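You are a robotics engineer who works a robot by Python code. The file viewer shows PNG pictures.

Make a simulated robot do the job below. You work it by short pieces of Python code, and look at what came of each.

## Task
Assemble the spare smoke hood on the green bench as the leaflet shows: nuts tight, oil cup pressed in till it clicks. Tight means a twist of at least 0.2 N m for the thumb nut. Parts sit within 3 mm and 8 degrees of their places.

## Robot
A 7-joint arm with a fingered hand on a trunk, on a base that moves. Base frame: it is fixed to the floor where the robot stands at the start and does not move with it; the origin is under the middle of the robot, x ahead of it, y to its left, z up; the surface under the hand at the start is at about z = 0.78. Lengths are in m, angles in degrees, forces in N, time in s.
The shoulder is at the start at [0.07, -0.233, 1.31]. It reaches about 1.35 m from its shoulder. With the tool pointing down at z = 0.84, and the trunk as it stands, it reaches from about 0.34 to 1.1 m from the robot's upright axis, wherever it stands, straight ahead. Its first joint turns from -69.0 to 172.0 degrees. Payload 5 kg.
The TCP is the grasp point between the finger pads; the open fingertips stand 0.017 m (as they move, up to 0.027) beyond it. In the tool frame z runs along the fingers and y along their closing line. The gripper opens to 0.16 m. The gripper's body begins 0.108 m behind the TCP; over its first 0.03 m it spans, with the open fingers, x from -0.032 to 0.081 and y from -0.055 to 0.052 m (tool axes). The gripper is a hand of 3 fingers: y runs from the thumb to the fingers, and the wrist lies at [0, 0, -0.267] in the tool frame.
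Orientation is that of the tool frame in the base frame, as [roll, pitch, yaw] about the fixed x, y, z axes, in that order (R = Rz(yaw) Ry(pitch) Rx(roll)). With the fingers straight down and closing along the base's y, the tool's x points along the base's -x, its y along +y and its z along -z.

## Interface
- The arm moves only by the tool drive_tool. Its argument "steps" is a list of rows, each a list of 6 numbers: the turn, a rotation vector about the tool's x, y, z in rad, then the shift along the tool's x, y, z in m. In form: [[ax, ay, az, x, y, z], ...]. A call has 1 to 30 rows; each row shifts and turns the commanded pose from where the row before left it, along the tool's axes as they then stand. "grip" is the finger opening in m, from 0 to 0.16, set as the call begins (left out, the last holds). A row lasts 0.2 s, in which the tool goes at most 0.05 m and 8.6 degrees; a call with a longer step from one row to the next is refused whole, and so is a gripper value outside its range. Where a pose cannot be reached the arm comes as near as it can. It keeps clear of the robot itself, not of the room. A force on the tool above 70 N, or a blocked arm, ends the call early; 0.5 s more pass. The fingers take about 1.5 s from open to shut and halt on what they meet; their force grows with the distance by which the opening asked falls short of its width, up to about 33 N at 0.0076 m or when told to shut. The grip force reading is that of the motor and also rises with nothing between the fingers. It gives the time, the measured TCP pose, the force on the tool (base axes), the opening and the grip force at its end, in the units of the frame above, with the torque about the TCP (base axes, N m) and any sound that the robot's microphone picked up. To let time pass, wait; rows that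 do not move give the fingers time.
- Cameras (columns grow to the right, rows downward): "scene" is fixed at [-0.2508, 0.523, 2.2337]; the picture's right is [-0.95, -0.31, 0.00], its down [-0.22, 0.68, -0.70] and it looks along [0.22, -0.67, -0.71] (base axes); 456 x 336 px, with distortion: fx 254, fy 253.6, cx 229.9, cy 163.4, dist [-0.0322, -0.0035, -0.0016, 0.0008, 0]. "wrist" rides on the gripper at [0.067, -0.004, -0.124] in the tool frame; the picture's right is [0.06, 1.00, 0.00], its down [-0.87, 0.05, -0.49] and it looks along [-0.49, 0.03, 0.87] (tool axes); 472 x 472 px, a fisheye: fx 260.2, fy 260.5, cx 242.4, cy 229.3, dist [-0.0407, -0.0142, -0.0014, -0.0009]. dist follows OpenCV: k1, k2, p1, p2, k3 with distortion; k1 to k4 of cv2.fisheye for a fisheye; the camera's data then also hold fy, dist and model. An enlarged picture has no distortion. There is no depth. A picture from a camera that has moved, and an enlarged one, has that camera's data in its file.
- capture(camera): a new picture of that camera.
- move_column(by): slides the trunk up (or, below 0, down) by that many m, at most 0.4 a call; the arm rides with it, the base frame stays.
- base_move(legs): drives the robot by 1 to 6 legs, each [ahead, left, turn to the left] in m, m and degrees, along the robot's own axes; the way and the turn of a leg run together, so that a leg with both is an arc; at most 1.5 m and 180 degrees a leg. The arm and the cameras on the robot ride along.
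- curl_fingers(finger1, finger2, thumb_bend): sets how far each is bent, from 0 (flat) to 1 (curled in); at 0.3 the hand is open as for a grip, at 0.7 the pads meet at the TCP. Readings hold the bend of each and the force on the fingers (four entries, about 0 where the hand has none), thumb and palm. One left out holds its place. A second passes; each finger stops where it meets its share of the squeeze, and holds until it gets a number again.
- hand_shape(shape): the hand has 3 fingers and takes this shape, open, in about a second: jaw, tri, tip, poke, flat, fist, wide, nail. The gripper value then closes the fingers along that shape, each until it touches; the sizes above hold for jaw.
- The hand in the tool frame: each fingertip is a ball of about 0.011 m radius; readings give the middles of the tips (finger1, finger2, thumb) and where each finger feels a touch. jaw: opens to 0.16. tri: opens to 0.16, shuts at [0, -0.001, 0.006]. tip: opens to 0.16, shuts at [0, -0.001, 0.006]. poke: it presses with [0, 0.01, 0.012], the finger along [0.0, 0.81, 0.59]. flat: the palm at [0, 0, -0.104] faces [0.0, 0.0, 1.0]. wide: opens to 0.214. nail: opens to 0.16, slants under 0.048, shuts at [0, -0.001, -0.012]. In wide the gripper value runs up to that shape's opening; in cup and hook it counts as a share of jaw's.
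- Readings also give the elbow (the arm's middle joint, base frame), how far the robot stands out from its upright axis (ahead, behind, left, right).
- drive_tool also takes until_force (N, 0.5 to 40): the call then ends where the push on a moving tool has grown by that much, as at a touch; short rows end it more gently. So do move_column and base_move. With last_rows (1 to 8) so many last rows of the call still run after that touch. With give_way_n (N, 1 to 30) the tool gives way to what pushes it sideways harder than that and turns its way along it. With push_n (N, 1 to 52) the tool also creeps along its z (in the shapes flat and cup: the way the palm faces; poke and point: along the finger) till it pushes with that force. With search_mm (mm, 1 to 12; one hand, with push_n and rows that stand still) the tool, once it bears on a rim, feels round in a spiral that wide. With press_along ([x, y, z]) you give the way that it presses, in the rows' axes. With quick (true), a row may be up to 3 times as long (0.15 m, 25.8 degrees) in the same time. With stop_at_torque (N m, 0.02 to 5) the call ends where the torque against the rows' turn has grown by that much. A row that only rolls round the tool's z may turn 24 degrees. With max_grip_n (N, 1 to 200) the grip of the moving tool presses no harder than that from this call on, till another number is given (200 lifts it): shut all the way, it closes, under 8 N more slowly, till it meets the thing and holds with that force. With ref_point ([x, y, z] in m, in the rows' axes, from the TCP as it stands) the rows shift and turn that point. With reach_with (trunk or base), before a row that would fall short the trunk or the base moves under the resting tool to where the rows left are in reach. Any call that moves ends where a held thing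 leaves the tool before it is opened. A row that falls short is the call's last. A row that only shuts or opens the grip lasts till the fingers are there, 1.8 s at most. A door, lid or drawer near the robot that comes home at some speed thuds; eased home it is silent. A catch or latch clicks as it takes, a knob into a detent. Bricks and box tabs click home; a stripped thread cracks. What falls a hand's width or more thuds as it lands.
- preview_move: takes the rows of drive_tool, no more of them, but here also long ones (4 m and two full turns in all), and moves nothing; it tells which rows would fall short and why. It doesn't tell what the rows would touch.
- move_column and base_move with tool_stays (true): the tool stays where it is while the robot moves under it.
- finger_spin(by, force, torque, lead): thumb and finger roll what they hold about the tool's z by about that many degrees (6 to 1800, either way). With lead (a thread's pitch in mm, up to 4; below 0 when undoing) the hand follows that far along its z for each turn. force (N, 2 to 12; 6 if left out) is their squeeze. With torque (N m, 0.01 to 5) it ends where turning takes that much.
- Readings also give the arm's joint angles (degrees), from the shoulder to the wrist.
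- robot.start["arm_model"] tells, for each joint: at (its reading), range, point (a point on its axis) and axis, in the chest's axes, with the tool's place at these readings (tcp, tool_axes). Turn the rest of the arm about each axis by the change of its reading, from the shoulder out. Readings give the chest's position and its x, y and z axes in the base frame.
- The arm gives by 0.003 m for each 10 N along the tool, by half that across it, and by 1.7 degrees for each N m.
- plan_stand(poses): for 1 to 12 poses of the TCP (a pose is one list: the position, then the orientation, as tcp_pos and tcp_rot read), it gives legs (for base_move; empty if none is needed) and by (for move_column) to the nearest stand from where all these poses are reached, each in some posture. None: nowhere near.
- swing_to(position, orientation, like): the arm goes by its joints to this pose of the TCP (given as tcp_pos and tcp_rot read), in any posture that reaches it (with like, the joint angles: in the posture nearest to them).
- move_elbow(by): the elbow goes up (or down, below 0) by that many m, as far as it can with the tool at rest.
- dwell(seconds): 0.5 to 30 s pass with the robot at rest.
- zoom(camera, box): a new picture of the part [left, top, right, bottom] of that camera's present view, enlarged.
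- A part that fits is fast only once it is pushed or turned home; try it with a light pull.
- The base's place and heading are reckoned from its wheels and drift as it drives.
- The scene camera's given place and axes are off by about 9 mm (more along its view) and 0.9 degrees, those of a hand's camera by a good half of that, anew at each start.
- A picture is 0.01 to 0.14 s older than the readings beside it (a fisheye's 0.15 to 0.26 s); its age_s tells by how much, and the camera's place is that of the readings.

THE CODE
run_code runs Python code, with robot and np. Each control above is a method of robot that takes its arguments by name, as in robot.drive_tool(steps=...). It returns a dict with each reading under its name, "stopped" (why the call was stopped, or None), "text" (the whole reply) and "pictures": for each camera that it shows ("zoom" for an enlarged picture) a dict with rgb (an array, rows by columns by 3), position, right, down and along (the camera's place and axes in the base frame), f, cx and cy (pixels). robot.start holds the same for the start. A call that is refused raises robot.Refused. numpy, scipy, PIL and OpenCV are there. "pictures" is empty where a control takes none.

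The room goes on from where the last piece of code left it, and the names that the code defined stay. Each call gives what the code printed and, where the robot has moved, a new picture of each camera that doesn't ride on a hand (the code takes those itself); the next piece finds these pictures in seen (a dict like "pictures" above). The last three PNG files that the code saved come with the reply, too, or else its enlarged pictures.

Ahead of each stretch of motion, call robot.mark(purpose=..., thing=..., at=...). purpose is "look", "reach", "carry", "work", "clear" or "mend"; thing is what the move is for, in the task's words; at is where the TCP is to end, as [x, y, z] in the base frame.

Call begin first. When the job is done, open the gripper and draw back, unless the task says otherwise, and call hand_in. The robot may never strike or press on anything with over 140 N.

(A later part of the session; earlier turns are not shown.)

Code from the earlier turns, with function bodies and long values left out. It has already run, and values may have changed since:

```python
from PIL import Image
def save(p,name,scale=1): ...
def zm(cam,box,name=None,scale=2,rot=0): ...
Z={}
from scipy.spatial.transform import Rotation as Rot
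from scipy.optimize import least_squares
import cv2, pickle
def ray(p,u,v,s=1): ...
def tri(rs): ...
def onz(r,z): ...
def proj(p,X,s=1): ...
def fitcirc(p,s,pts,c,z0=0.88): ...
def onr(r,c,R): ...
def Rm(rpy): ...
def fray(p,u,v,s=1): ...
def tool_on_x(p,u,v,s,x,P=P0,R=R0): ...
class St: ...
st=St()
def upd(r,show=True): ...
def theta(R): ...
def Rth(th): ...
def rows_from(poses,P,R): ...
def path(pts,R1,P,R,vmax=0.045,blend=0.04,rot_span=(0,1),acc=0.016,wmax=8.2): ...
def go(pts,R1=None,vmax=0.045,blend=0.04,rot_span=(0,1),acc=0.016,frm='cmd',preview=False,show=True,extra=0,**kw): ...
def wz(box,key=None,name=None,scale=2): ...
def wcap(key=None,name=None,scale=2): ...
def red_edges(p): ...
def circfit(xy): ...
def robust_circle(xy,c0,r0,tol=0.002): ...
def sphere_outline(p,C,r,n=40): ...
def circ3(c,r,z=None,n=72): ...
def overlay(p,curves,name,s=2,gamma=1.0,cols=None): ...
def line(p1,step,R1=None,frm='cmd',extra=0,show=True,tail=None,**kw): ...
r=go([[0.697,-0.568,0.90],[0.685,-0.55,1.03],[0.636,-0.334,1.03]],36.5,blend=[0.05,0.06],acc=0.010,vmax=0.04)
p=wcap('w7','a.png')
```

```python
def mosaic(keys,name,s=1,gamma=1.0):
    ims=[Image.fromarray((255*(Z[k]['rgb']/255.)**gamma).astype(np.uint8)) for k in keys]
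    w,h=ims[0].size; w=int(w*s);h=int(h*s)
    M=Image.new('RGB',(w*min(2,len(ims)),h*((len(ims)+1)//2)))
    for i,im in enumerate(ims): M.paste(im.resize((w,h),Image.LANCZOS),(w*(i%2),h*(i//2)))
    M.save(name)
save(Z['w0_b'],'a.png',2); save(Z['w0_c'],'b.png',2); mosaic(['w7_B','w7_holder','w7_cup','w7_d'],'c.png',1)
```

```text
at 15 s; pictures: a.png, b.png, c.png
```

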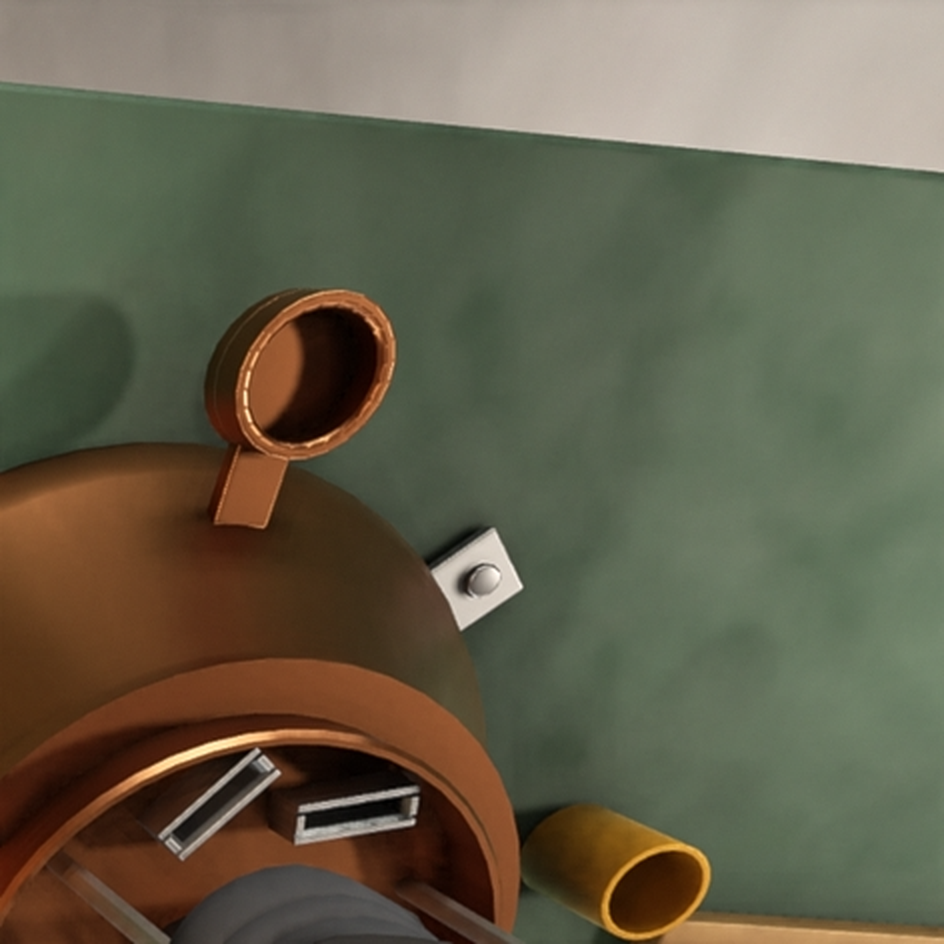

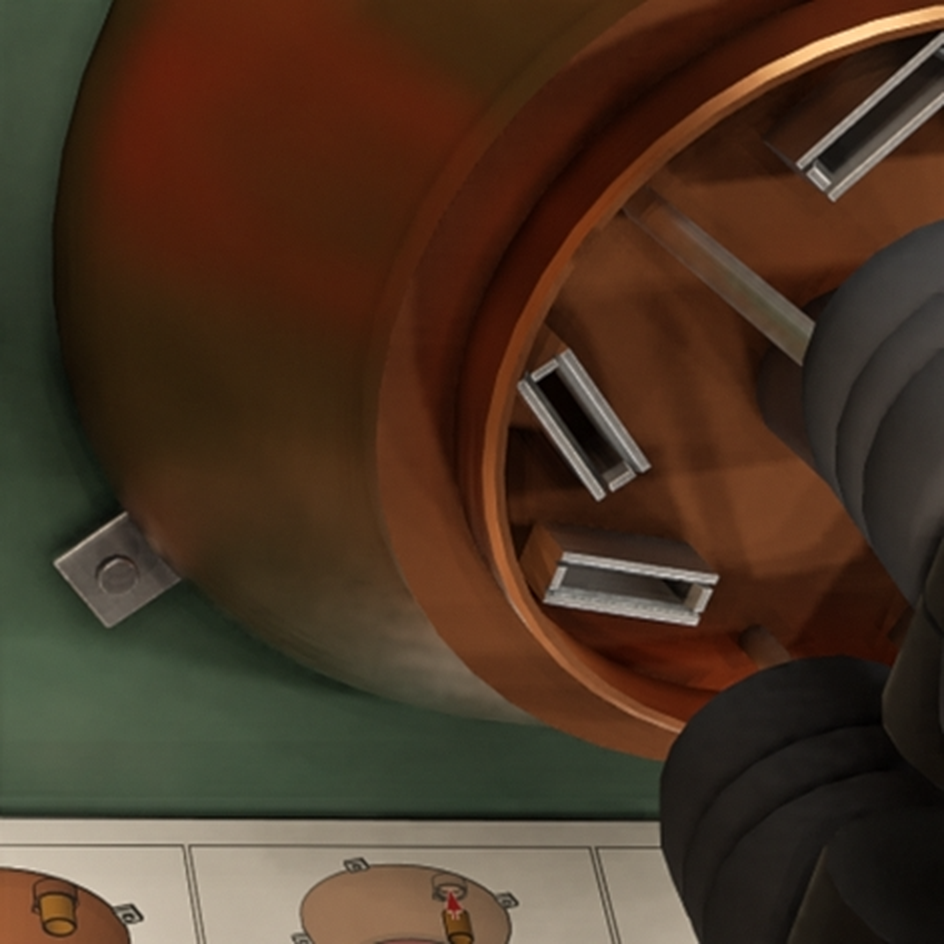

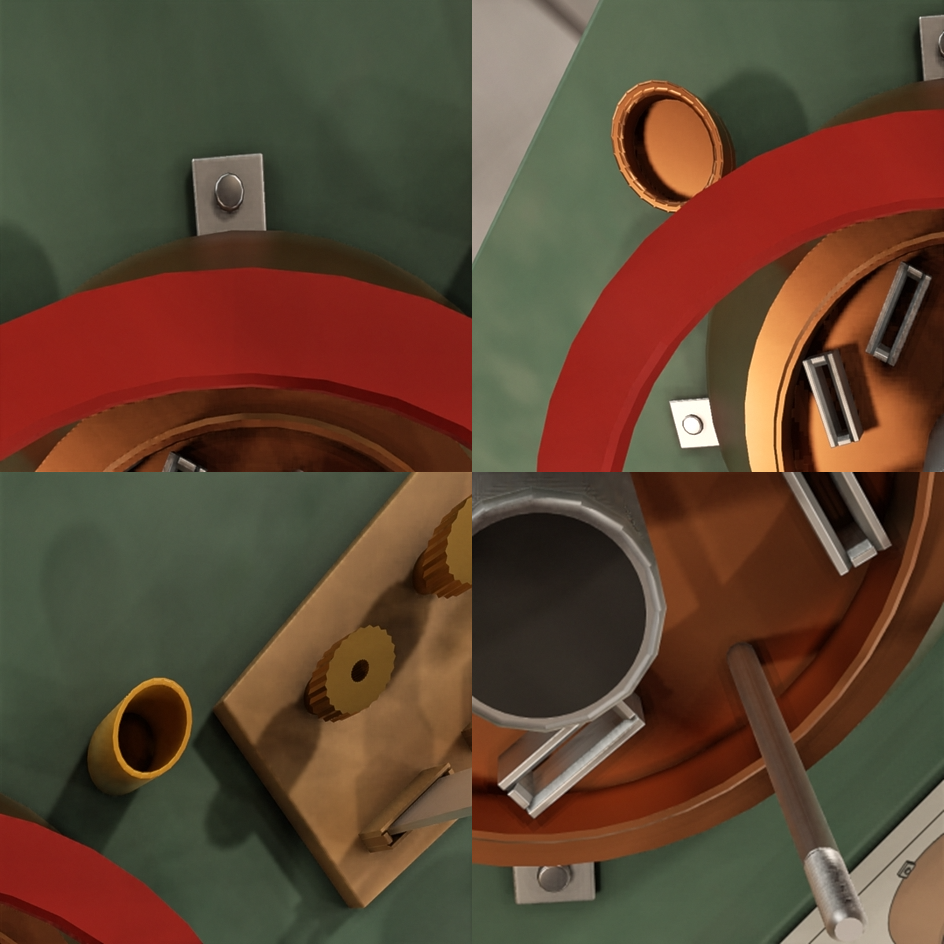

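```python
def camR(p):
    M=np.c_[p['right'],p['down'],p['along']]; U,_,Vt=np.linalg.svd(M); return U@Vt
def viewid(p): return tuple(np.round(p['position'],4))
wk=[k for k in Z if 'P' in Z[k]]
vs={viewid(Z[k]):Z[k] for k in wk}
TN=np.mean([p['R'].T@(p['position']-p['P']) for p in vs.values()],0)
RN=Rot.from_matrix([p['R'].T@camR(p) for p in vs.values()]).mean().as_matrix()
print(TN,RN.T)
def toolpose(p,wc=0.5):
    Rc=camR(p)@RN.T
    R=Rot.from_matrix([p['R'],Rc]).mean(weights=[0.4,0.6]).as_matrix()
    return (1-wc)*p['P']+wc*(p['position']-R@TN),R
PAR=dict(ex=0.,ey=0.,ez=0.,rx=0.,ry=0.,rz=0.,cx=0.637,cy=-0.335,phi=0.,Rb=0.139,zb=0.786,Rr=0.056,zr=0.985,rs=0.052,beta=-55.,a0=40.,a1=80.,sl=0.0155,sw=0.0045,zs=0.89,Rh=0.15,zh=0.83,zt=0.96)
PRI=dict(ex=(0,0.004),ey=(0,0.004),ez=(0,0.004),rx=(0,0.5),ry=(0,0.5),rz=(0,0.5),zb=(0.787,0.002))
def pol(m,r,a,z): t=np.radians(a+m['phi']); return np.array([m['cx']+r*np.cos(t),m['cy']+r*np.sin(t),z])
def slot(m,k):
    a=[m['a0'],m['a1']][k%2]+120*(k//2); return pol(m,m['rs'],a,m['zs']),a+m['phi']+m['beta']
def feat(m,n):
    if n[0]=='bolt': return pol(m,m['Rb'],{'A':225,'B':135,'C':45,'D':315}[n[1]],m['zb'])
    if n[0]=='rod': return pol(m,m['Rr'],120*n[1],m['zr'])
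    if n[0]=='holder': return pol(m,m['Rh'],180,m['zh'])
    if n[0]=='tube': return pol(m,0,0,m['zt'])
    if n[0]=='slot':
        c,b=slot(m,n[1]); t=np.radians(b)
        return c+n[2]*m['sl']*np.array([np.cos(t),np.sin(t),0])+n[3]*m['sw']*np.array([-np.sin(t),np.cos(t),0])
    if n[0]=='pt': return np.array([m[n[1]+'_x'],m[n[1]+'_y'],m[n[1]+'_z']])
VD={}
def cal(p,m=None,vd=None,wc=0.5):
    m=m or PAR; P,R=toolpose(p,wc)
    d=(VD if vd is None else vd).get(viewid(p))
    if d is not None: P=P+d[:3]; R=Rot.from_rotvec(np.radians(d[3:])).as_matrix()@R
    Rc=R@Rot.from_rotvec(np.radians([m['rx'],m['ry'],m['rz']])).as_matrix()@RN
    q=dict(p); q['position']=P+R@(TN+[m['ex'],m['ey'],m['ez']]); q['right'],q['down'],q['along']=Rc.T; q['tP']=P; q['tR']=R
    return q
OBS=[]
def ob(key,n,u,v,s=2,sig=1.0): OBS.append((key,n,(u+0.5)/s-0.5,(v+0.5)/s-0.5,sig))
def obslot(key,k,pts,s=2,sig=1.0):
    q=cal(Z[key]); names=[('slot',k,a,b) for a in(-1,1) for b in(-1,1)]
    uv=proj(q,[feat(PAR,n) for n in names],s); pts=np.array(pts,float)
    off=(pts.mean(0)-uv.mean(0)) if len(pts)==4 else 0
    for pt in pts: ob(key,names[np.argmin(np.linalg.norm(uv+off-pt,axis=1))],*pt,s,sig)
def newpt(n,X):
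    for a,x in zip('xyz',X): PAR[n+'_'+a]=float(x)
def BA(sp=0.0005,sr=0.07,wc=0.5,verbose=True):
    names=list(PAR); vids=sorted({viewid(Z[o[0]]) for o in OBS},key=str); keys=sorted({o[0] for o in OBS})
    x0=np.r_[[PAR[n] for n in names],np.concatenate([VD.get(v,np.zeros(6)) for v in vids])]
    def un(x): return dict(zip(names,x)),{v:x[len(names)+6*i:len(names)+6*i+6] for i,v in enumerate(vids)}
    def f(x):
        m,vd=un(x); qs={k:cal(Z[k],m,vd,wc) for k in keys}
        r=[(proj(qs[k],feat(m,n))[0]-(u,v))/sg for k,n,u,v,sg in OBS]
        r+=[[(m[n]-a)/b] for n,(a,b) in PRI.items()]
        r+=[vd[v]/np.array([sp]*3+[sr]*3) for v in vids]
        r+=[(x[:len(names)]-x0[:len(names)])*1e-3]
        return np.concatenate(r)
    s=least_squares(f,x0,x_scale='jac',loss='soft_l1',f_scale=2.0)
    m,vd=un(s.x); PAR.update({k:float(v) for k,v in m.items()}); VD.update(vd)
    if verbose:
        sd=np.sqrt(np.diag(np.linalg.pinv(s.jac.T@s.jac)))
        print('cost',round(s.cost,1),' '.join(f"{n}={PAR[n]:.4f}({sd[i]:.4f})" for i,n in enumerate(names)))
        res=s.fun[:2*len(OBS)].reshape(-1,2); print('rms',res.std())
        for o,r in zip(OBS,res):
            if np.linalg.norm(r)>2.5: print('  bad',o[:2],r)
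        for v in vids:
            p=next(Z[k] for k in keys if viewid(Z[k])==v); q=cal(p,wc=wc)
            print('  view',next(k for k in keys if viewid(Z[k])==v),'d',np.round(vd[v][:3]*1000,2),np.round(vd[v][3:],2),'vs tcp',np.round((q['tP']-p['P'])*1000,2),'vs cam',np.round((q['tP']+q['tR']@TN-p['position'])*1000,2))
newpt('cup',[0.62,-0.17,0.822]); newpt('nut1',[0.67,-0.104,0.818])
ob('w0_b',('bolt','B'),485,580); ob('w0_b',('holder',),316,375); ob('w0_b',('pt','cup'),657,890)
obslot('w0_b',3,[(258,749),(280,773),(181,860),(159,836)]); obslot('w0_b',2,[(298,808),(420,786),(416,826),(295,845)])
ob('w0_c',('bolt','D'),118,575); obslot('w0_c',4,[(519,384),(568,349),(651,468),(600,500)]); obslot('w0_c',5,[(561,558),(718,577),(697,627),(542,600)])
ob('w_hood',('bolt','A'),151,355); ob('w_hood',('rod',1),762,742); ob('w_rack',('pt','nut1'),256,634)
ob('w1_D',('bolt','D'),322,575); ob('w4_D',('bolt','D'),499,858,sig=1.5)
ob('w7_B',('bolt','B'),230,191,1); ob('w7_holder',('holder',),196,146,1); ob('w7_holder',('bolt','A'),220,425,1); ob('w7_cup',('pt','cup'),154,255,1); ob('w7_cup',('pt','nut1'),360,198,1)
ob('w7_d',('rod',0),375,459,1); ob('w7_b',('rod',1),295,280); ob('w7_c',('rod',2),110,570); ob('w7_c',('tube',),707,293,sig=1.5)
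ob('w7_hood',('bolt','C'),865,452); ob('w7_c',('bolt','D'),729,679)
obslot('w7_a',2,[(556,120),(657,171),(526,475),(430,425)]); obslot('w7_a',3,[(214,459),(313,433),(408,733),(312,756)])
obslot('w7_b',1,[(387,360),(666,455),(628,557),(351,468)]); obslot('w7_b',0,[(478,713),(565,657),(693,895),(612,946)])
BA()
obslot('w7_c',4,[(369,421),(600,479),(379,493)]); obslot('w7_c',5,[(646,543),(698,591),(861,454)])
BA()
```

```text
[ 0.0674 -0.0054 -0.1256] [[ 0.0625  0.998  -0.    ]
 [-0.8691  0.0544 -0.4916]
 [-0.4906  0.0307  0.8708]]
cost 41.8 ex=-0.0010(0.0016) ey=0.0031(0.0015) ez=-0.0008(0.0019) rx=-0.1136(0.0770) ry=0.2164(0.1043) rz=0.4143(0.2204) cx=0.6408(0.0014) cy=-0.3331(0.0014) phi=-1.7816(0.2345) Rb=0.1389(0.0003) zb=0.7868(0.0018) Rr=0.0571(0.0003) zr=0.9833(0.0020) rs=0.0543(0.0002) beta=-55.1206(0.1795) a0=40.1223(0.0957) a1=80.1093(0.0919) sl=0.0152(0.0001) sw=0.0052(0.0001) zs=0.8887(0.0019) Rh=0.1513(0.0005) zh=0.8307(0.0021) zt=0.9604(0.0021) cup_x=0.6297(0.0020) cup_y=-0.1632(0.0017) cup_z=0.8195(0.0026) nut1_x=0.6793(0.0024) nut1_y=-0.0989(0.0022) nut1_z=0.8178(0.0033)
rms 0.7624197296377873
  bad ('w0_c', ('slot', 5, 1, -1)) [ 1.467  -2.6827]
  bad ('w4_D', ('bolt', 'D')) [0.1035 2.5876]
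  view w0_b d [-0.32  0.1  -0.09] [-0.04  0.01 -0.13] vs tcp [-0.41  0.13  0.38] vs cam [-0.22  0.3  -0.54]
  view w1_D d [-0.24  0.72  0.1 ] [0.02 0.   0.04] vs tcp [-0.49  0.62 -0.5 ] vs cam [-0.    0.74  0.72]
  view w7_B d [-0.44 -0.06 -0.18] [-0.01 -0.03  0.16] vs tcp [-0.34 -0.1  -0.32] vs cam [-0.74 -0.1  -0.07]
  view w4_D d [ 2.59 -0.81  0.19] [ 0.01 -0.01 -0.06] vs tcp [ 3.13 -0.72  0.69] vs cam [ 2.08 -0.87 -0.32]
cost 42.4 ex=-0.0011(0.0016) ey=0.0031(0.0015) ez=-0.0008(0.0019) rx=-0.1153(0.0765) ry=0.2228(0.1024) rz=0.4127(0.2203) cx=0.6408(0.0014) cy=-0.3332(0.0014) phi=-1.7832(0.2343) Rb=0.1389(0.0003) zb=0.7868(0.0018) Rr=0.0571(0.0003) zr=0.9833(0.0020) rs=0.0543(0.0002) beta=-55.1156(0.1690) a0=40.1302(0.0882) a1=80.1106(0.0860) sl=0.0152(0.0001) sw=0.0052(0.0000) zs=0.8887(0.0019) Rh=0.1513(0.0005) zh=0.8307(0.0021) zt=0.9604(0.0021) cup_x=0.6297(0.0020) cup_y=-0.1632(0.0017) cup_z=0.8196(0.0026) nut1_x=0.6793(0.0024) nut1_y=-0.0990(0.0022) nut1_z=0.8178(0.0033)
rms 0.7314073972177727
  bad ('w0_c', ('slot', 5, 1, -1)) [ 1.4851 -2.6878]
  bad ('w4_D', ('bolt', 'D')) [0.1069 2.5762]
  view w0_b d [-0.32  0.1  -0.08] [-0.04  0.01 -0.13] vs tcp [-0.41  0.13  0.39] vs cam [-0.22  0.31 -0.53]
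  view w1_D d [-0.24  0.72  0.1 ] [0.02 0.   0.04] vs tcp [-0.49  0.62 -0.5 ] vs cam [-0.01  0.74  0.72]
  view w7_B d [-0.43 -0.06 -0.19] [-0.01 -0.03  0.15] vs tcp [-0.33 -0.11 -0.34] vs cam [-0.73 -0.11 -0.08]
  view w4_D d [ 2.57 -0.81  0.19] [ 0.01 -0.01 -0.06] vs tcp [ 3.11 -0.71  0.69] vs cam [ 2.06 -0.86 -0.32]
at 15 s; pictures: none, as the robot has not moved
```

```python
def proj(p,X,s=1):
    X=np.atleast_2d(X)-p['position']
    z=X@p['along']; x=(X@p['right'])/z; y=(X@p['down'])/z
    if p.get('model')=='fisheye':
        r=np.hypot(x,y)+1e-12; t=np.arctan(r); k=p['dist']; td=t*(1+k[0]*t**2+k[1]*t**4+k[2]*t**6+k[3]*t**8); x=x*td/r; y=y*td/r
    u=x*p['f']+p['cx']; v=y*p.get('fy',p['f'])+p['cy']
    return np.c_[(u+0.5)*s-0.5,(v+0.5)*s-0.5]
for k,uv in (('w2',(935,342)),('w3',(868,245)),('w4',(862,289)),('w5',(882,304)),('w6',(869,303))):
    q=cal(Z[k],vd={}); print(k,onz(fray(q,*uv,2),PAR['zb'])-feat(PAR,('bolt','D')), Z[k]['P'])
for k in ('w3_ring','w4_ring'):
    q=cal(Z[k],vd={}); e=red_edges(q)[0]
    for z in (0.784,0.787):
        xy=np.array([onz(ray(q,*u),z)[:2] for u in e]); h=cv2.convexHull((xy*1000).astype(np.float32))[:,0,:]/1000
        c,r,s=circfit(h); print(k,z,robust_circle(xy,c,r))
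q=cal(Z['w7_ring']); e=red_edges(q)
# held ring: plane fit with known radius
def ring_fit(q,e,Ro):
    rs=[ray(q,*u) for u in e]
    def f(x):
        n=np.array([x[3],x[4],1]); out=[]
        for o,d in rs:
            X=o+d*((x[:3]-o)@n)/(d@n); out.append(np.linalg.norm(X-x[:3])-Ro)
        return np.array(out)*1000
    s=least_squares(f,np.r_[q['tP']-[0,0,0.005],0,0],loss='cauchy',f_scale=0.3); return s.x,np.median(abs(s.fun))
hull=cv2.convexHull(e[0].astype(np.float32))[:,0,:]
for Ro in (0.086,0.087,0.088):
    x,s=ring_fit(q,hull,Ro); print(Ro,x,s,'in tool',q['tR'].T@(x[:3]-q['tP']))
q=cal(Z['w7_hood']); c=[PAR['cx'],PAR['cy']]
overlay(q,[circ3(c,0.0725,0.890),circ3(c,0.088,0.874),circ3(c,0.018,0.9604),circ3(c,0.018,0.874),circ3(x,0.088)],'a.png',gamma=0.7)
q=cal(Z['w_hood'])
overlay(q,[circ3(c,0.0725,0.890),circ3(c,0.088,0.874),circ3(c,0.0725,0.874)],'b.png',gamma=0.7)
```

```text
w2 [-0.0014 -0.0005  0.    ] [ 0.6189 -0.5847  0.8041]
w3 [-0.0008 -0.      0.    ] [ 0.6786 -0.5729  0.8034]
w4 [-0.0052  0.0008  0.    ] [ 0.6932 -0.5687  0.8021]
w5 [-0.0015 -0.0022  0.    ] [ 0.6971 -0.5681  0.788 ]
w6 [-0.0004 -0.0024  0.    ] [ 0.6977 -0.5662  0.7933]
w3_ring 0.784 (array([ 0.6977, -0.5686]), np.float64(0.08791922156002305), np.float64(0.00028325274245984155), np.int64(700))
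w3_ring 0.787 (array([ 0.6964, -0.5677]), np.float64(0.0861189561159656), np.float64(0.00027745275793839523), np.int64(700))
w4_ring 0.784 (array([ 0.6997, -0.5671]), np.float64(0.08721752331111873), np.float64(0.00031373855470928007), np.int64(716))
w4_ring 0.787 (array([ 0.6986, -0.5663]), np.float64(0.08541229756861052), np.float64(0.00030724480329466497), np.int64(716))
0.086 [ 0.6454 -0.3451  0.9907 -0.0042 -0.0087] 0.1376333497551535 in tool [-0.0119  0.0017  0.0383]
0.087 [ 0.646  -0.3458  0.9888 -0.0042 -0.0087] 0.13849091146429793 in tool [-0.0128  0.0018  0.0402]
0.088 [ 0.6466 -0.3465  0.9869 -0.0042 -0.0087] 0.13933515700600974 in tool [-0.0137  0.0018  0.0421]
at 15 s; pictures: a.png, b.png
```

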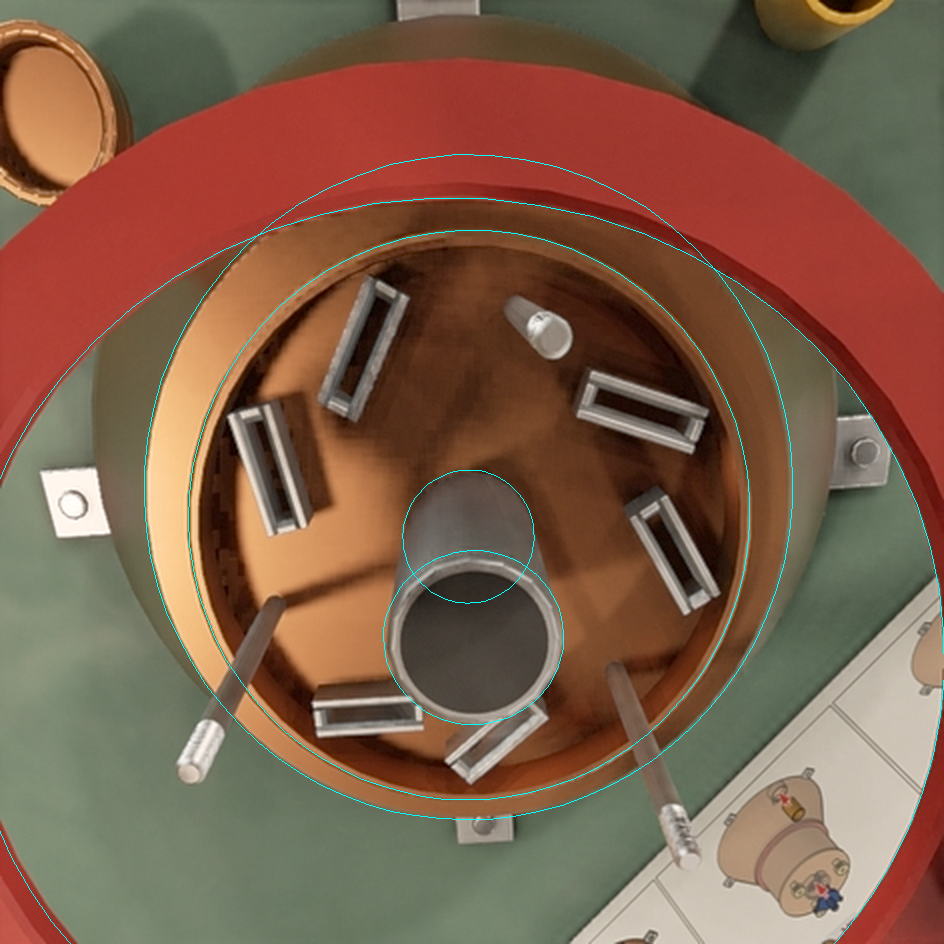

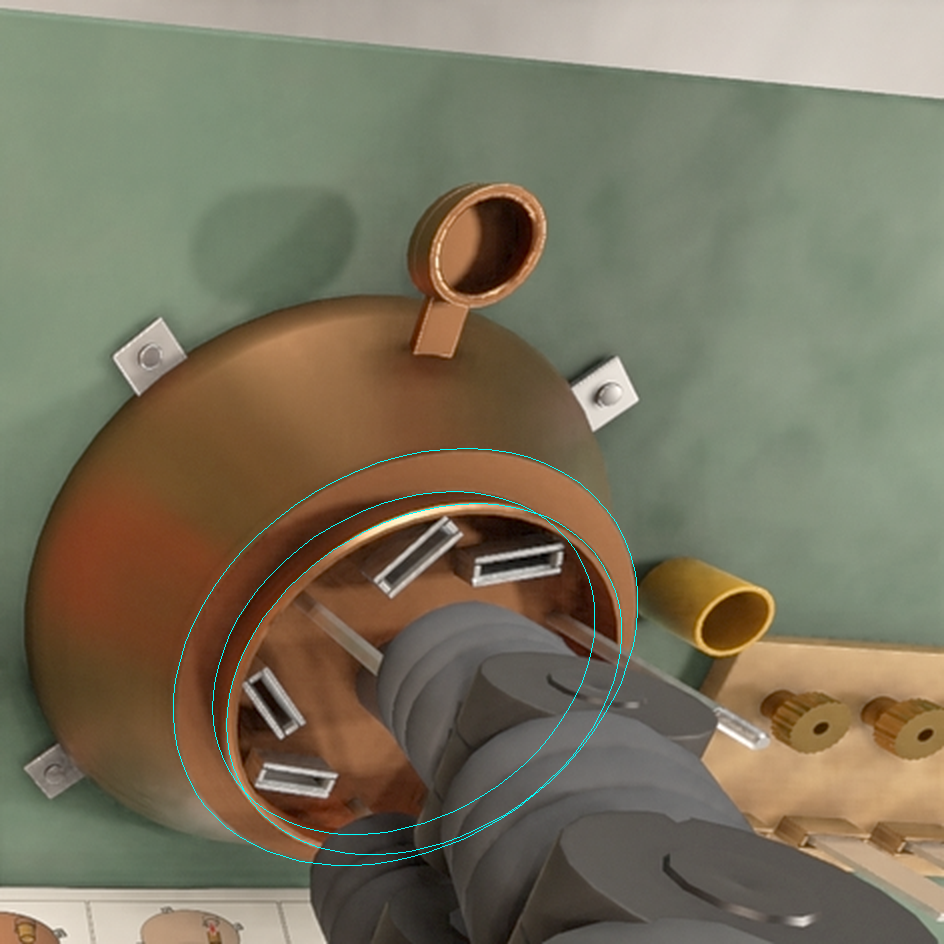

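```python
OBS[:]=[o for o in OBS if o[0]!='w4_D']; BA(verbose=False)
C=np.array([PAR['cx'],PAR['cy'],0]); print(C,PAR['phi'])
robot.mark(purpose='carry',thing='red ring',at=[C[0],C[1],0.89])
Rr=Rth(35.8); t=C-Rr@[0,0.001,0]
r=go([t+[0,0,1.0],t+[0,0,0.94]],35.8,extra=1,acc=0.012)
p=wcap('w8','a.png')
wz([110,50,380,330],'w8_ring'); wz([150,90,250,190],'w8_a'); wz([245,90,345,190],'w8_b'); wz([140,190,250,300],'w8_c'); wz([240,190,350,300],'w8_d')
def model_pts(m=None):
    m=m or PAR
    cur=[np.array([feat(m,('slot',k,a,b)) for a,b in((1,1),(1,-1),(-1,-1),(-1,1),(1,1))]) for k in range(6)]
    cur+=[feat(m,('rod',k))[None] for k in range(3)]+[feat(m,('bolt',k))[None] for k in 'ABCD']+[feat(m,('holder',))[None],feat(m,('tube',))[None]]
    return cur
overlay(cal(Z['w8_ring']),model_pts()+[circ3(C,0.0725,0.890)],'b.png',gamma=0.7)
```

```text
[ 0.6401 -0.332   0.    ] -1.6424060818077972
time_s=16.1 | tcp_pos=[0.639, -0.3332, 0.9389] | tcp_rot=[179.9, -0.1, 125.9] | wrist_force=[0.5, -0.1, -1.0] | wrist_torque=[-0.02, 0.03, 0.02] | grip_width=0.1648 | finger_force=9.7 | stopped=None th=35.9 j [-50.0, 137.8, 30.7, 122.1, -50.8, 9.6, 122.2]
   > touch: [[0.0152, 0.0867, 0.0049], [-0.012, 0.0866, 0.0049], [0.0002, -0.0866, 0.0056]]
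   > joints allow a turn about the tool's z of: [50.0, -290.0]
   err mm [-0.31 -0.66 -1.1 ] deg [ 0.14 -0.02  0.1 ]
at 16 s; pictures: scene, a.png, b.png
```

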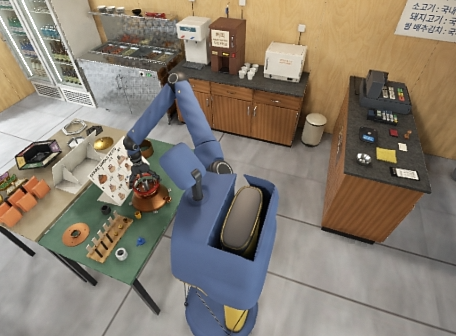

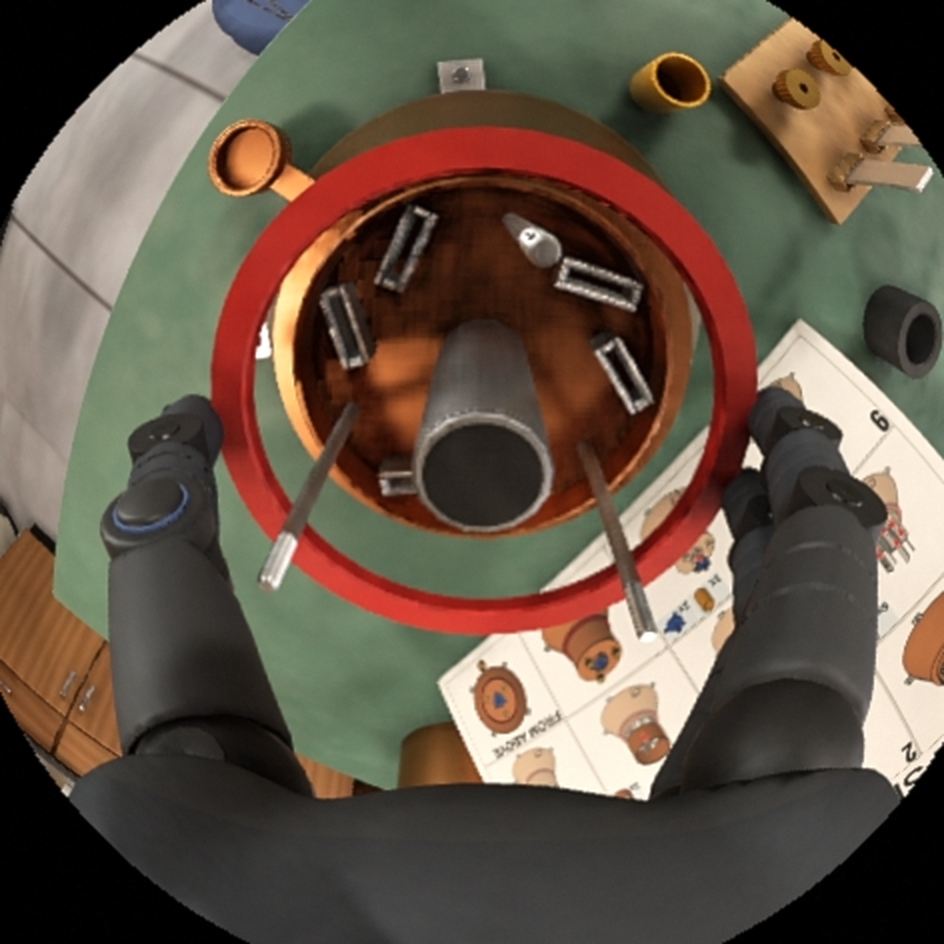

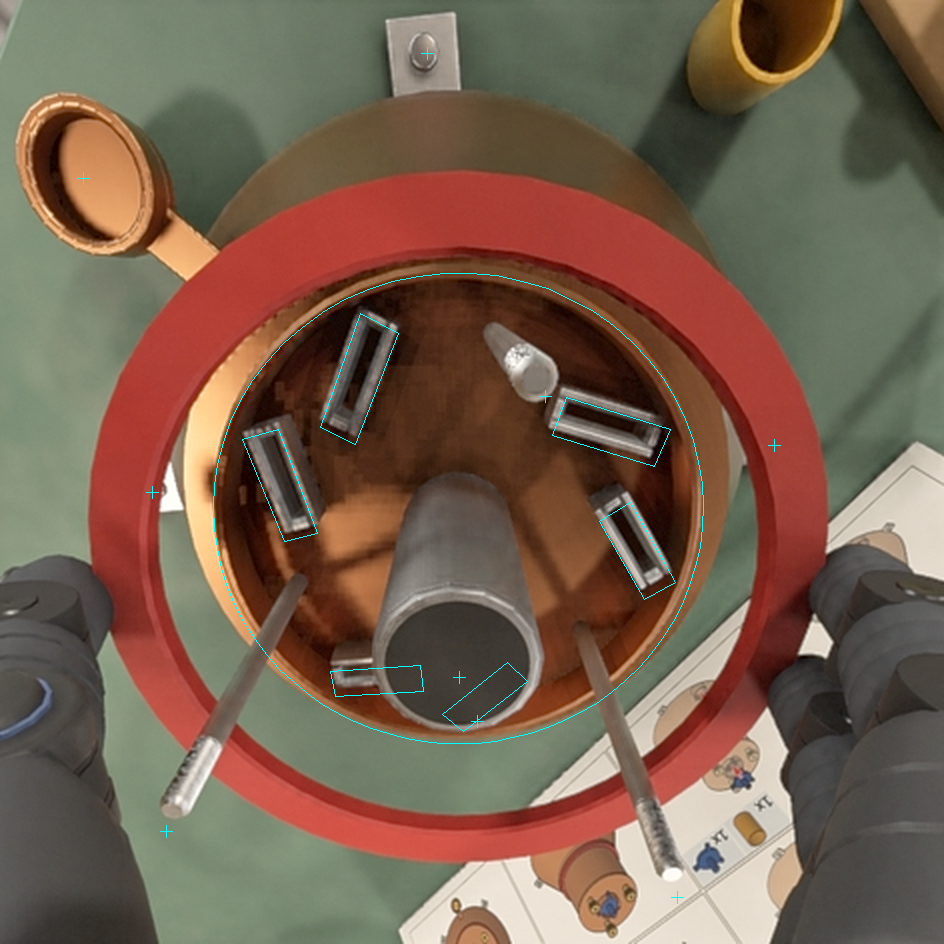

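```python
old=Z['w8_ring']
upd(robot.dwell(seconds=0.5))
p=wz([110,50,380,330],'w9_ring'); print(old['position'],p['position'],old['age_s'],p['age_s'])
overlay(cal(p),model_pts()+[circ3(C,0.0725,0.890)],'b.png',gamma=0.7)
```

```text
time_s=16.6 | tcp_pos=[0.6393, -0.3331, 0.9392] | tcp_rot=[179.8, -0.1, 125.9] | wrist_force=[-0.7, 0.2, -1.2] | wrist_torque=[0.0, 0.0, -0.02] | grip_width=0.1648 | finger_force=10.5 | stopped=None th=35.9 j [-49.9, 137.7, 30.7, 122.1, -50.7, 9.5, 122.1]
   > mean force: [-0.29, 0.0, -0.54]
   > touch: [[0.0148, 0.0863, 0.0049], [-0.0135, 0.0855, 0.0055], [0.0011, -0.0859, 0.0058]]
[ 0.5962 -0.2826  1.0651] [ 0.5963 -0.2826  1.0653] 0.189 0.202
at 17 s; pictures: scene, b.png
```

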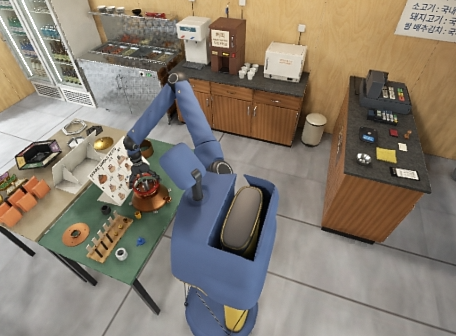

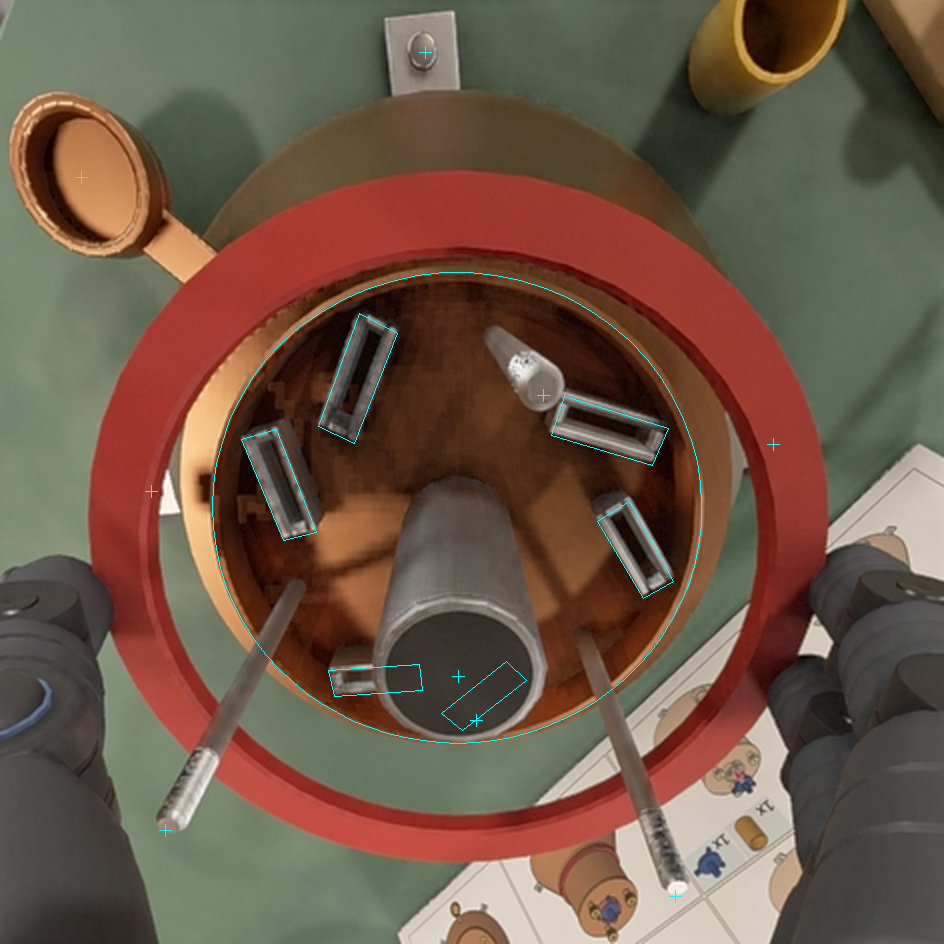

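```python
wz([150,95,240,195],'w9_a','a.png'); wz([245,105,335,215],'w9_b','b.png'); wz([125,190,345,330],'w9_c','c.png'); wz([95,50,175,130],'w9_h'); wz([190,0,270,80],'w9_B'); wz([300,5,380,85],'w9_cup'); wz([370,10,450,90],'w9_nut');
```

```text
at 17 s; pictures: a.png, b.png, c.png
```

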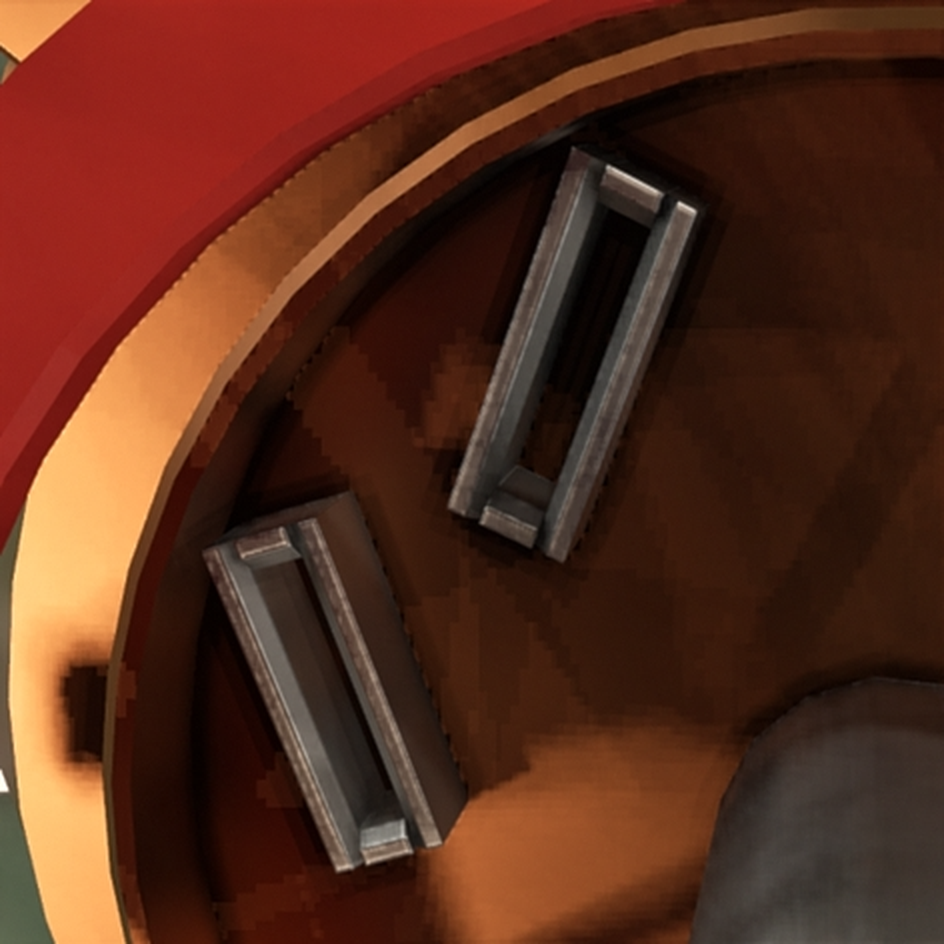

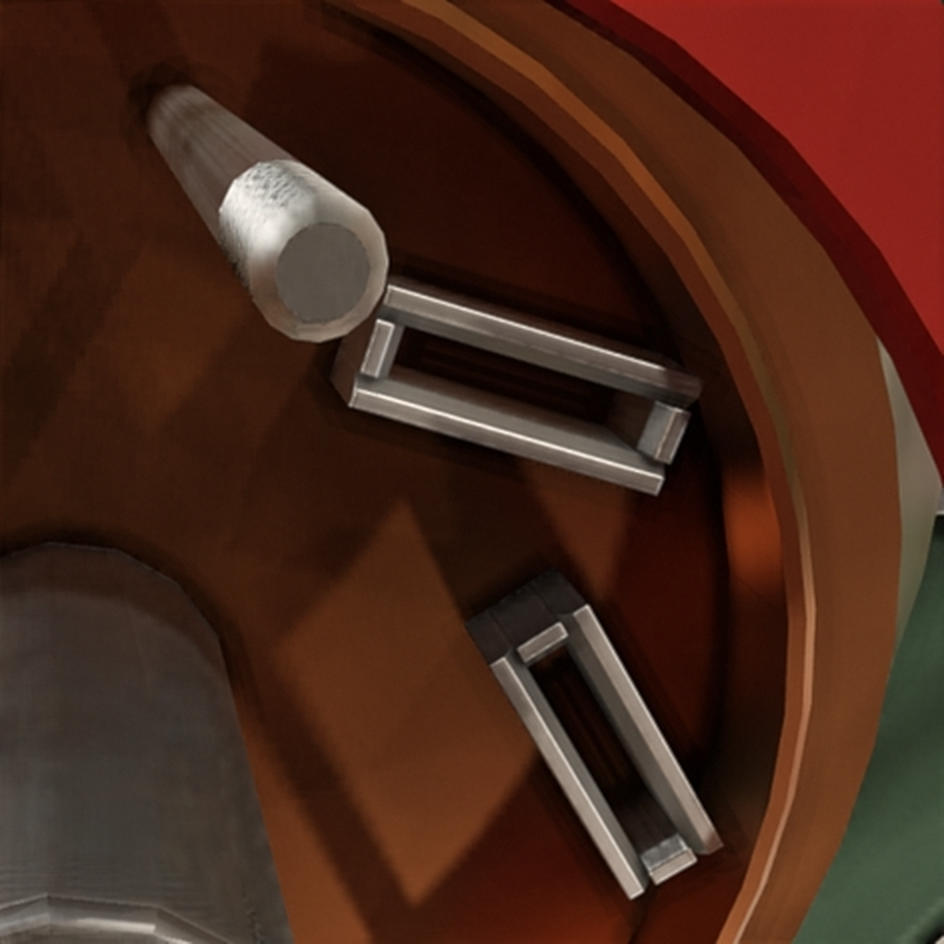

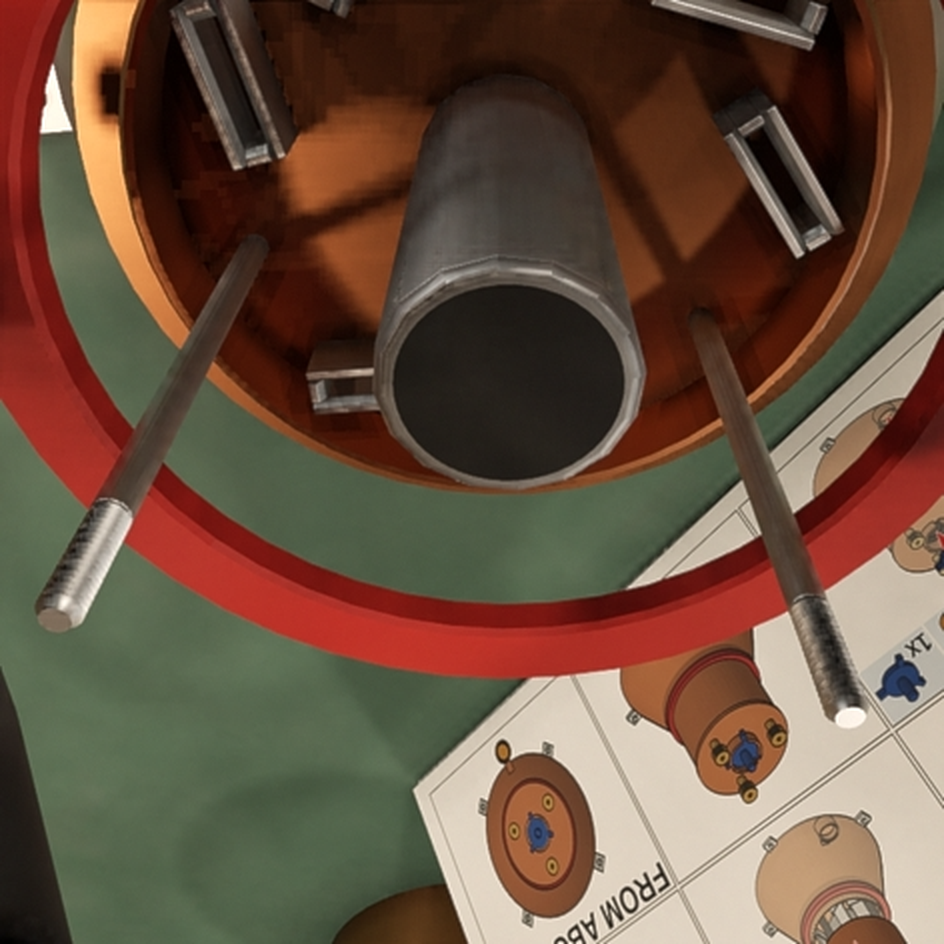

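```python
mosaic(['w9_h','w9_B','w9_cup','w9_nut'],'a.png',1)
```

```text
at 17 s; pictures: a.png
```

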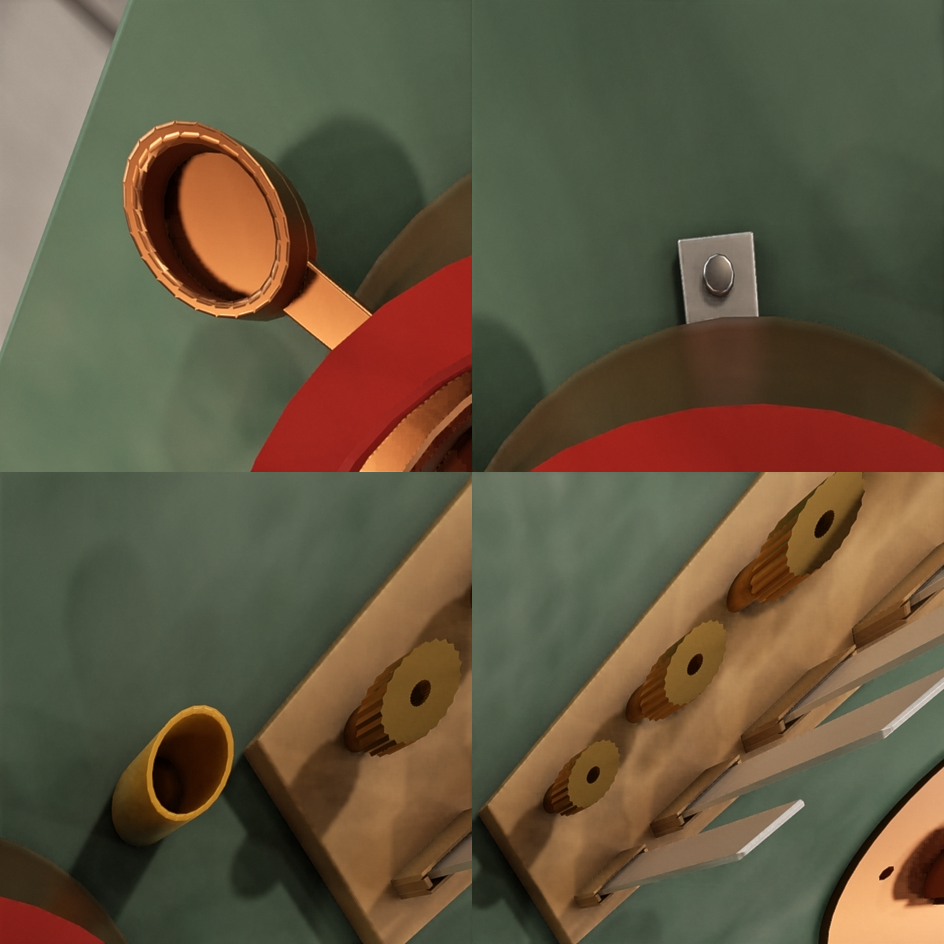

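```python
LOOSE={viewid(Z['w7']):4,viewid(Z['w1']):4}
def resid(q,m,n,u,v):
    if n[0]=='circ':
        c=feat(m,n[1]); R=m[n[2]]; X=onz(ray(q,u,v),c[2]); dv=X-c; X2=c+dv/np.linalg.norm(dv)*R
        return proj(q,X2)[0]-(u,v)
    return proj(q,feat(m,n))[0]-(u,v)
def BA(sp=0.0005,sr=0.07,wc=0.5,verbose=True):
    names=list(PAR); vids=sorted({viewid(Z[o[0]]) for o in OBS},key=str); keys=sorted({o[0] for o in OBS})
    x0=np.r_[[PAR[n] for n in names],np.concatenate([VD.get(v,np.zeros(6)) for v in vids])]
    def un(x): return dict(zip(names,x)),{v:x[len(names)+6*i:len(names)+6*i+6] for i,v in enumerate(vids)}
    cache={}
    def f(x):
        m,vd=un(x); qs={}
        for k in keys:
            sig=(k,)+tuple(m[n] for n in('ex','ey','ez','rx','ry','rz'))+tuple(vd[viewid(Z[k])])
            if sig not in cache: cache[sig]=cal(Z[k],m,vd,wc)
            qs[k]=cache[sig]
        r=[resid(qs[k],m,n,u,v)/sg for k,n,u,v,sg in OBS]
        r+=[[(m[n]-a)/b] for n,(a,b) in PRI.items()]
        r+=[vd[v]/np.array([sp]*3+[sr]*3)/LOOSE.get(v,1) for v in vids]
        r+=[(x[:len(names)]-x0[:len(names)])*1e-3]
        return np.concatenate(r)
    s=least_squares(f,x0,x_scale='jac',loss='soft_l1',f_scale=2.0,max_nfev=25,ftol=1e-5)
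    m,vd=un(s.x); PAR.update({k:float(v) for k,v in m.items()}); VD.update(vd)
    if verbose:
        sd=np.sqrt(np.diag(np.linalg.pinv(s.jac.T@s.jac)))
        print('cost',round(s.cost,1),' '.join(f"{n}={PAR[n]:.4f}({sd[i]:.4f})" for i,n in enumerate(names)))
        res=s.fun[:2*len(OBS)].reshape(-1,2); print('rms',res.std())
        for o,r in zip(OBS,res):
            if np.linalg.norm(r)>2.5: print('  bad',o[:2],r)
        for v in vids:
            p=next(Z[k] for k in keys if viewid(Z[k])==v); q=cal(p,wc=wc)
            print('  view',next(k for k in keys if viewid(Z[k])==v),'d',np.round(vd[v][:3]*1000,2),np.round(vd[v][3:],2),'vs tcp',np.round((q['tP']-p['P'])*1000,2),'vs cam',np.round((q['tP']+q['tR']@TN-p['position'])*1000,2))
OBS[:]=[o for o in OBS if o[1]!=('tube',)]
PAR['Rti']=0.015
for uv in [(553,295),(862,290),(707,146),(707,444)]: ob('w7_c',('circ',('tube',),'Rti'),*uv)
for uv in [(393,385),(624,385),(508,283),(508,481)]: ob('w9_c',('circ',('tube',),'Rti'),*uv)
obslot('w9_a',2,[(572,148),(699,210),(563,563),(447,509)]); obslot('w9_a',3,[(202,551),(315,519),(442,845),(337,872)])
obslot('w9_b',1,[(389,285),(702,388),(657,494),(349,405)]); obslot('w9_b',0,[(490,665),(587,605),(722,846),(632,899)])
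ob('w9_b',('rod',1),323,274); ob('w9_c',('rod',2),56,620); ob('w9_c',('rod',0),850,717)
ob('w9_h',('holder',),206,221,1,1.5); ob('w9_B',('bolt','B'),247,274,1); ob('w9_cup',('pt','cup'),190,291,1); ob('w9_cup',('pt','nut1'),421,221,1); ob('w9_nut',('pt','nut1'),121,302,1)
BA()
q=cal(Z['w9_ring']); e=red_edges(q)
for ee in e:
    hull=cv2.convexHull(ee.astype(np.float32))[:,0,:]
    for Ro in (0.0735,0.087):
        x,s=ring_fit(q,hull,Ro); print(Ro,x,s,'in tool',q['tR'].T@(x[:3]-q['tP']))
print(q['tP'],st.cP)
```

```text
cost 33.3 ex=0.0031(0.0018) ey=0.0007(0.0023) ez=-0.0025(0.0021) rx=-0.2453(0.0735) ry=-0.0042(0.0876) rz=0.0269(0.3353) cx=0.6379(0.0018) cy=-0.3311(0.0017) phi=-1.0722(0.3416) Rb=0.1397(0.0005) zb=0.7864(0.0019) Rr=0.0579(0.0003) zr=0.9828(0.0020) rs=0.0548(0.0002) beta=-55.1085(0.1220) a0=40.0989(0.0668) a1=80.0751(0.0656) sl=0.0154(0.0001) sw=0.0053(0.0000) zs=0.8881(0.0019) Rh=0.1524(0.0006) zh=0.8303(0.0021) zt=0.9620(0.0020) cup_x=0.6246(0.0026) cup_y=-0.1606(0.0022) cup_z=0.8198(0.0025) nut1_x=0.6735(0.0030) nut1_y=-0.0960(0.0025) nut1_z=0.8192(0.0028) Rti=0.0149(0.0001)
rms 0.6260675890940103
  bad ('w0_c', ('slot', 5, 1, -1)) [ 1.5242 -2.5475]
  bad ('w9_b', ('slot', 1, 1, 1)) [ 1.2576 -2.9768]
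  view w0_b d [-0.03 -0.04 -0.11] [-0.03 -0.01 -0.03] vs tcp [-0.12 -0.01  0.36] vs cam [ 0.03  0.04 -0.58]
  view w1_D d [ 0.44 -0.14  0.25] [ 0.01 -0.02 -0.03] vs tcp [ 0.19 -0.24 -0.35] vs cam [ 0.67 -0.04  0.84]
  view w7_B d [-0.5   0.63 -0.51] [0.   0.09 0.47] vs tcp [-0.4   0.58 -0.65] vs cam [-0.83  0.31 -0.29]
  view w9_B d [0.04 0.01 0.16] [ 0.03 -0.03  0.  ] vs tcp [ 0.47 -0.29  0.35] vs cam [-0.46  0.24 -0.02]
0.0735 [ 0.6162 -0.3497  1.0675  0.0017 -0.0038] 2.636779683484747e-13 in tool [ 0.0009 -0.0283 -0.128 ]
0.087 [ 0.6378 -0.3326  0.9327 -0.0045 -0.0322] 0.23475251856819312 in tool [ 0.0018 -0.0011  0.0069]
0.0735 [ 0.5865 -0.2071  1.0578  0.0605  0.1448] 9.71445146547012e-14 in tool [ 0.1339  0.0311 -0.1179]
0.087 [ 0.5477 -0.2355  1.0091 -1.8798 -0.6696] 5.551115123125783e-14 in tool [ 0.1334 -0.0172 -0.0693]
[ 0.6398 -0.3334  0.9396] [ 0.6393 -0.3325  0.94  ]
at 17 s; pictures: none, as the robot has not moved
```

```python
PRI.update(Rb=(0.14,0.0003),Rr=(0.058,0.0002),rs=(0.055,0.0002)); BA(verbose=False)
print({k:round(v,4) for k,v in PAR.items()})
q=cal(Z['w7_ring']); e=red_edges(q); hull=cv2.convexHull(e[0].astype(np.float32))[:,0,:]
for Ro in (0.073,0.074,0.075):
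    x,s=ring_fit(q,hull,Ro); print(Ro,x,s,'in tool',q['tR'].T@(x[:3]-q['tP']))
q=cal(Z['w9_ring']); C=np.array([PAR['cx'],PAR['cy'],0])
x,s=ring_fit(cal(Z['w7_ring']),hull,0.074); rt=cal(Z['w7_ring'])['tR'].T@(x[:3]-cal(Z['w7_ring'])['tP'])
rw=q['tP']+q['tR']@rt; print('ring now',rw,'hood',C)
overlay(q,[circ3(rw,0.074),circ3(rw+[0,0,0.008],0.088),circ3(C,0.0725,0.890),circ3(C,0.070,0.890),circ3(C,0.087,0.874)],'a.png',gamma=0.7)
```

```text
{'ex': 0.0039, 'ey': 0.0006, 'ez': -0.003, 'rx': -0.2555, 'ry': -0.0158, 'rz': 0.0288, 'cx': 0.6375, 'cy': -0.3307, 'phi': -1.0733, 'Rb': 0.14, 'zb': 0.7863, 'Rr': 0.058, 'zr': 0.983, 'rs': 0.0549, 'beta': -55.108, 'a0': 40.0966, 'a1': 80.0745, 'sl': 0.0154, 'sw': 0.0053, 'zs': 0.8881, 'Rh': 0.1526, 'zh': 0.8302, 'zt': 0.9621, 'cup_x': 0.6242, 'cup_y': -0.1599, 'cup_z': 0.8197, 'nut1_x': 0.6732, 'nut1_y': -0.0951, 'nut1_z': 0.8191, 'Rti': 0.0149}
0.073 [ 0.6338 -0.3327  1.0179 -0.0065 -0.0068] 0.125222259138566 in tool [ 0.0044 -0.0006  0.0109]
0.074 [ 0.6344 -0.3334  1.0159 -0.0065 -0.0068] 0.1262628832715551 in tool [ 0.0034 -0.0005  0.0128]
0.075 [ 0.635  -0.3341  1.014  -0.0065 -0.0068] 0.1272892400628889 in tool [ 0.0025 -0.0005  0.0147]
ring now [ 0.6373 -0.3308  0.9267] hood [ 0.6375 -0.3307  0.    ]
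at 17 s; pictures: a.png
```

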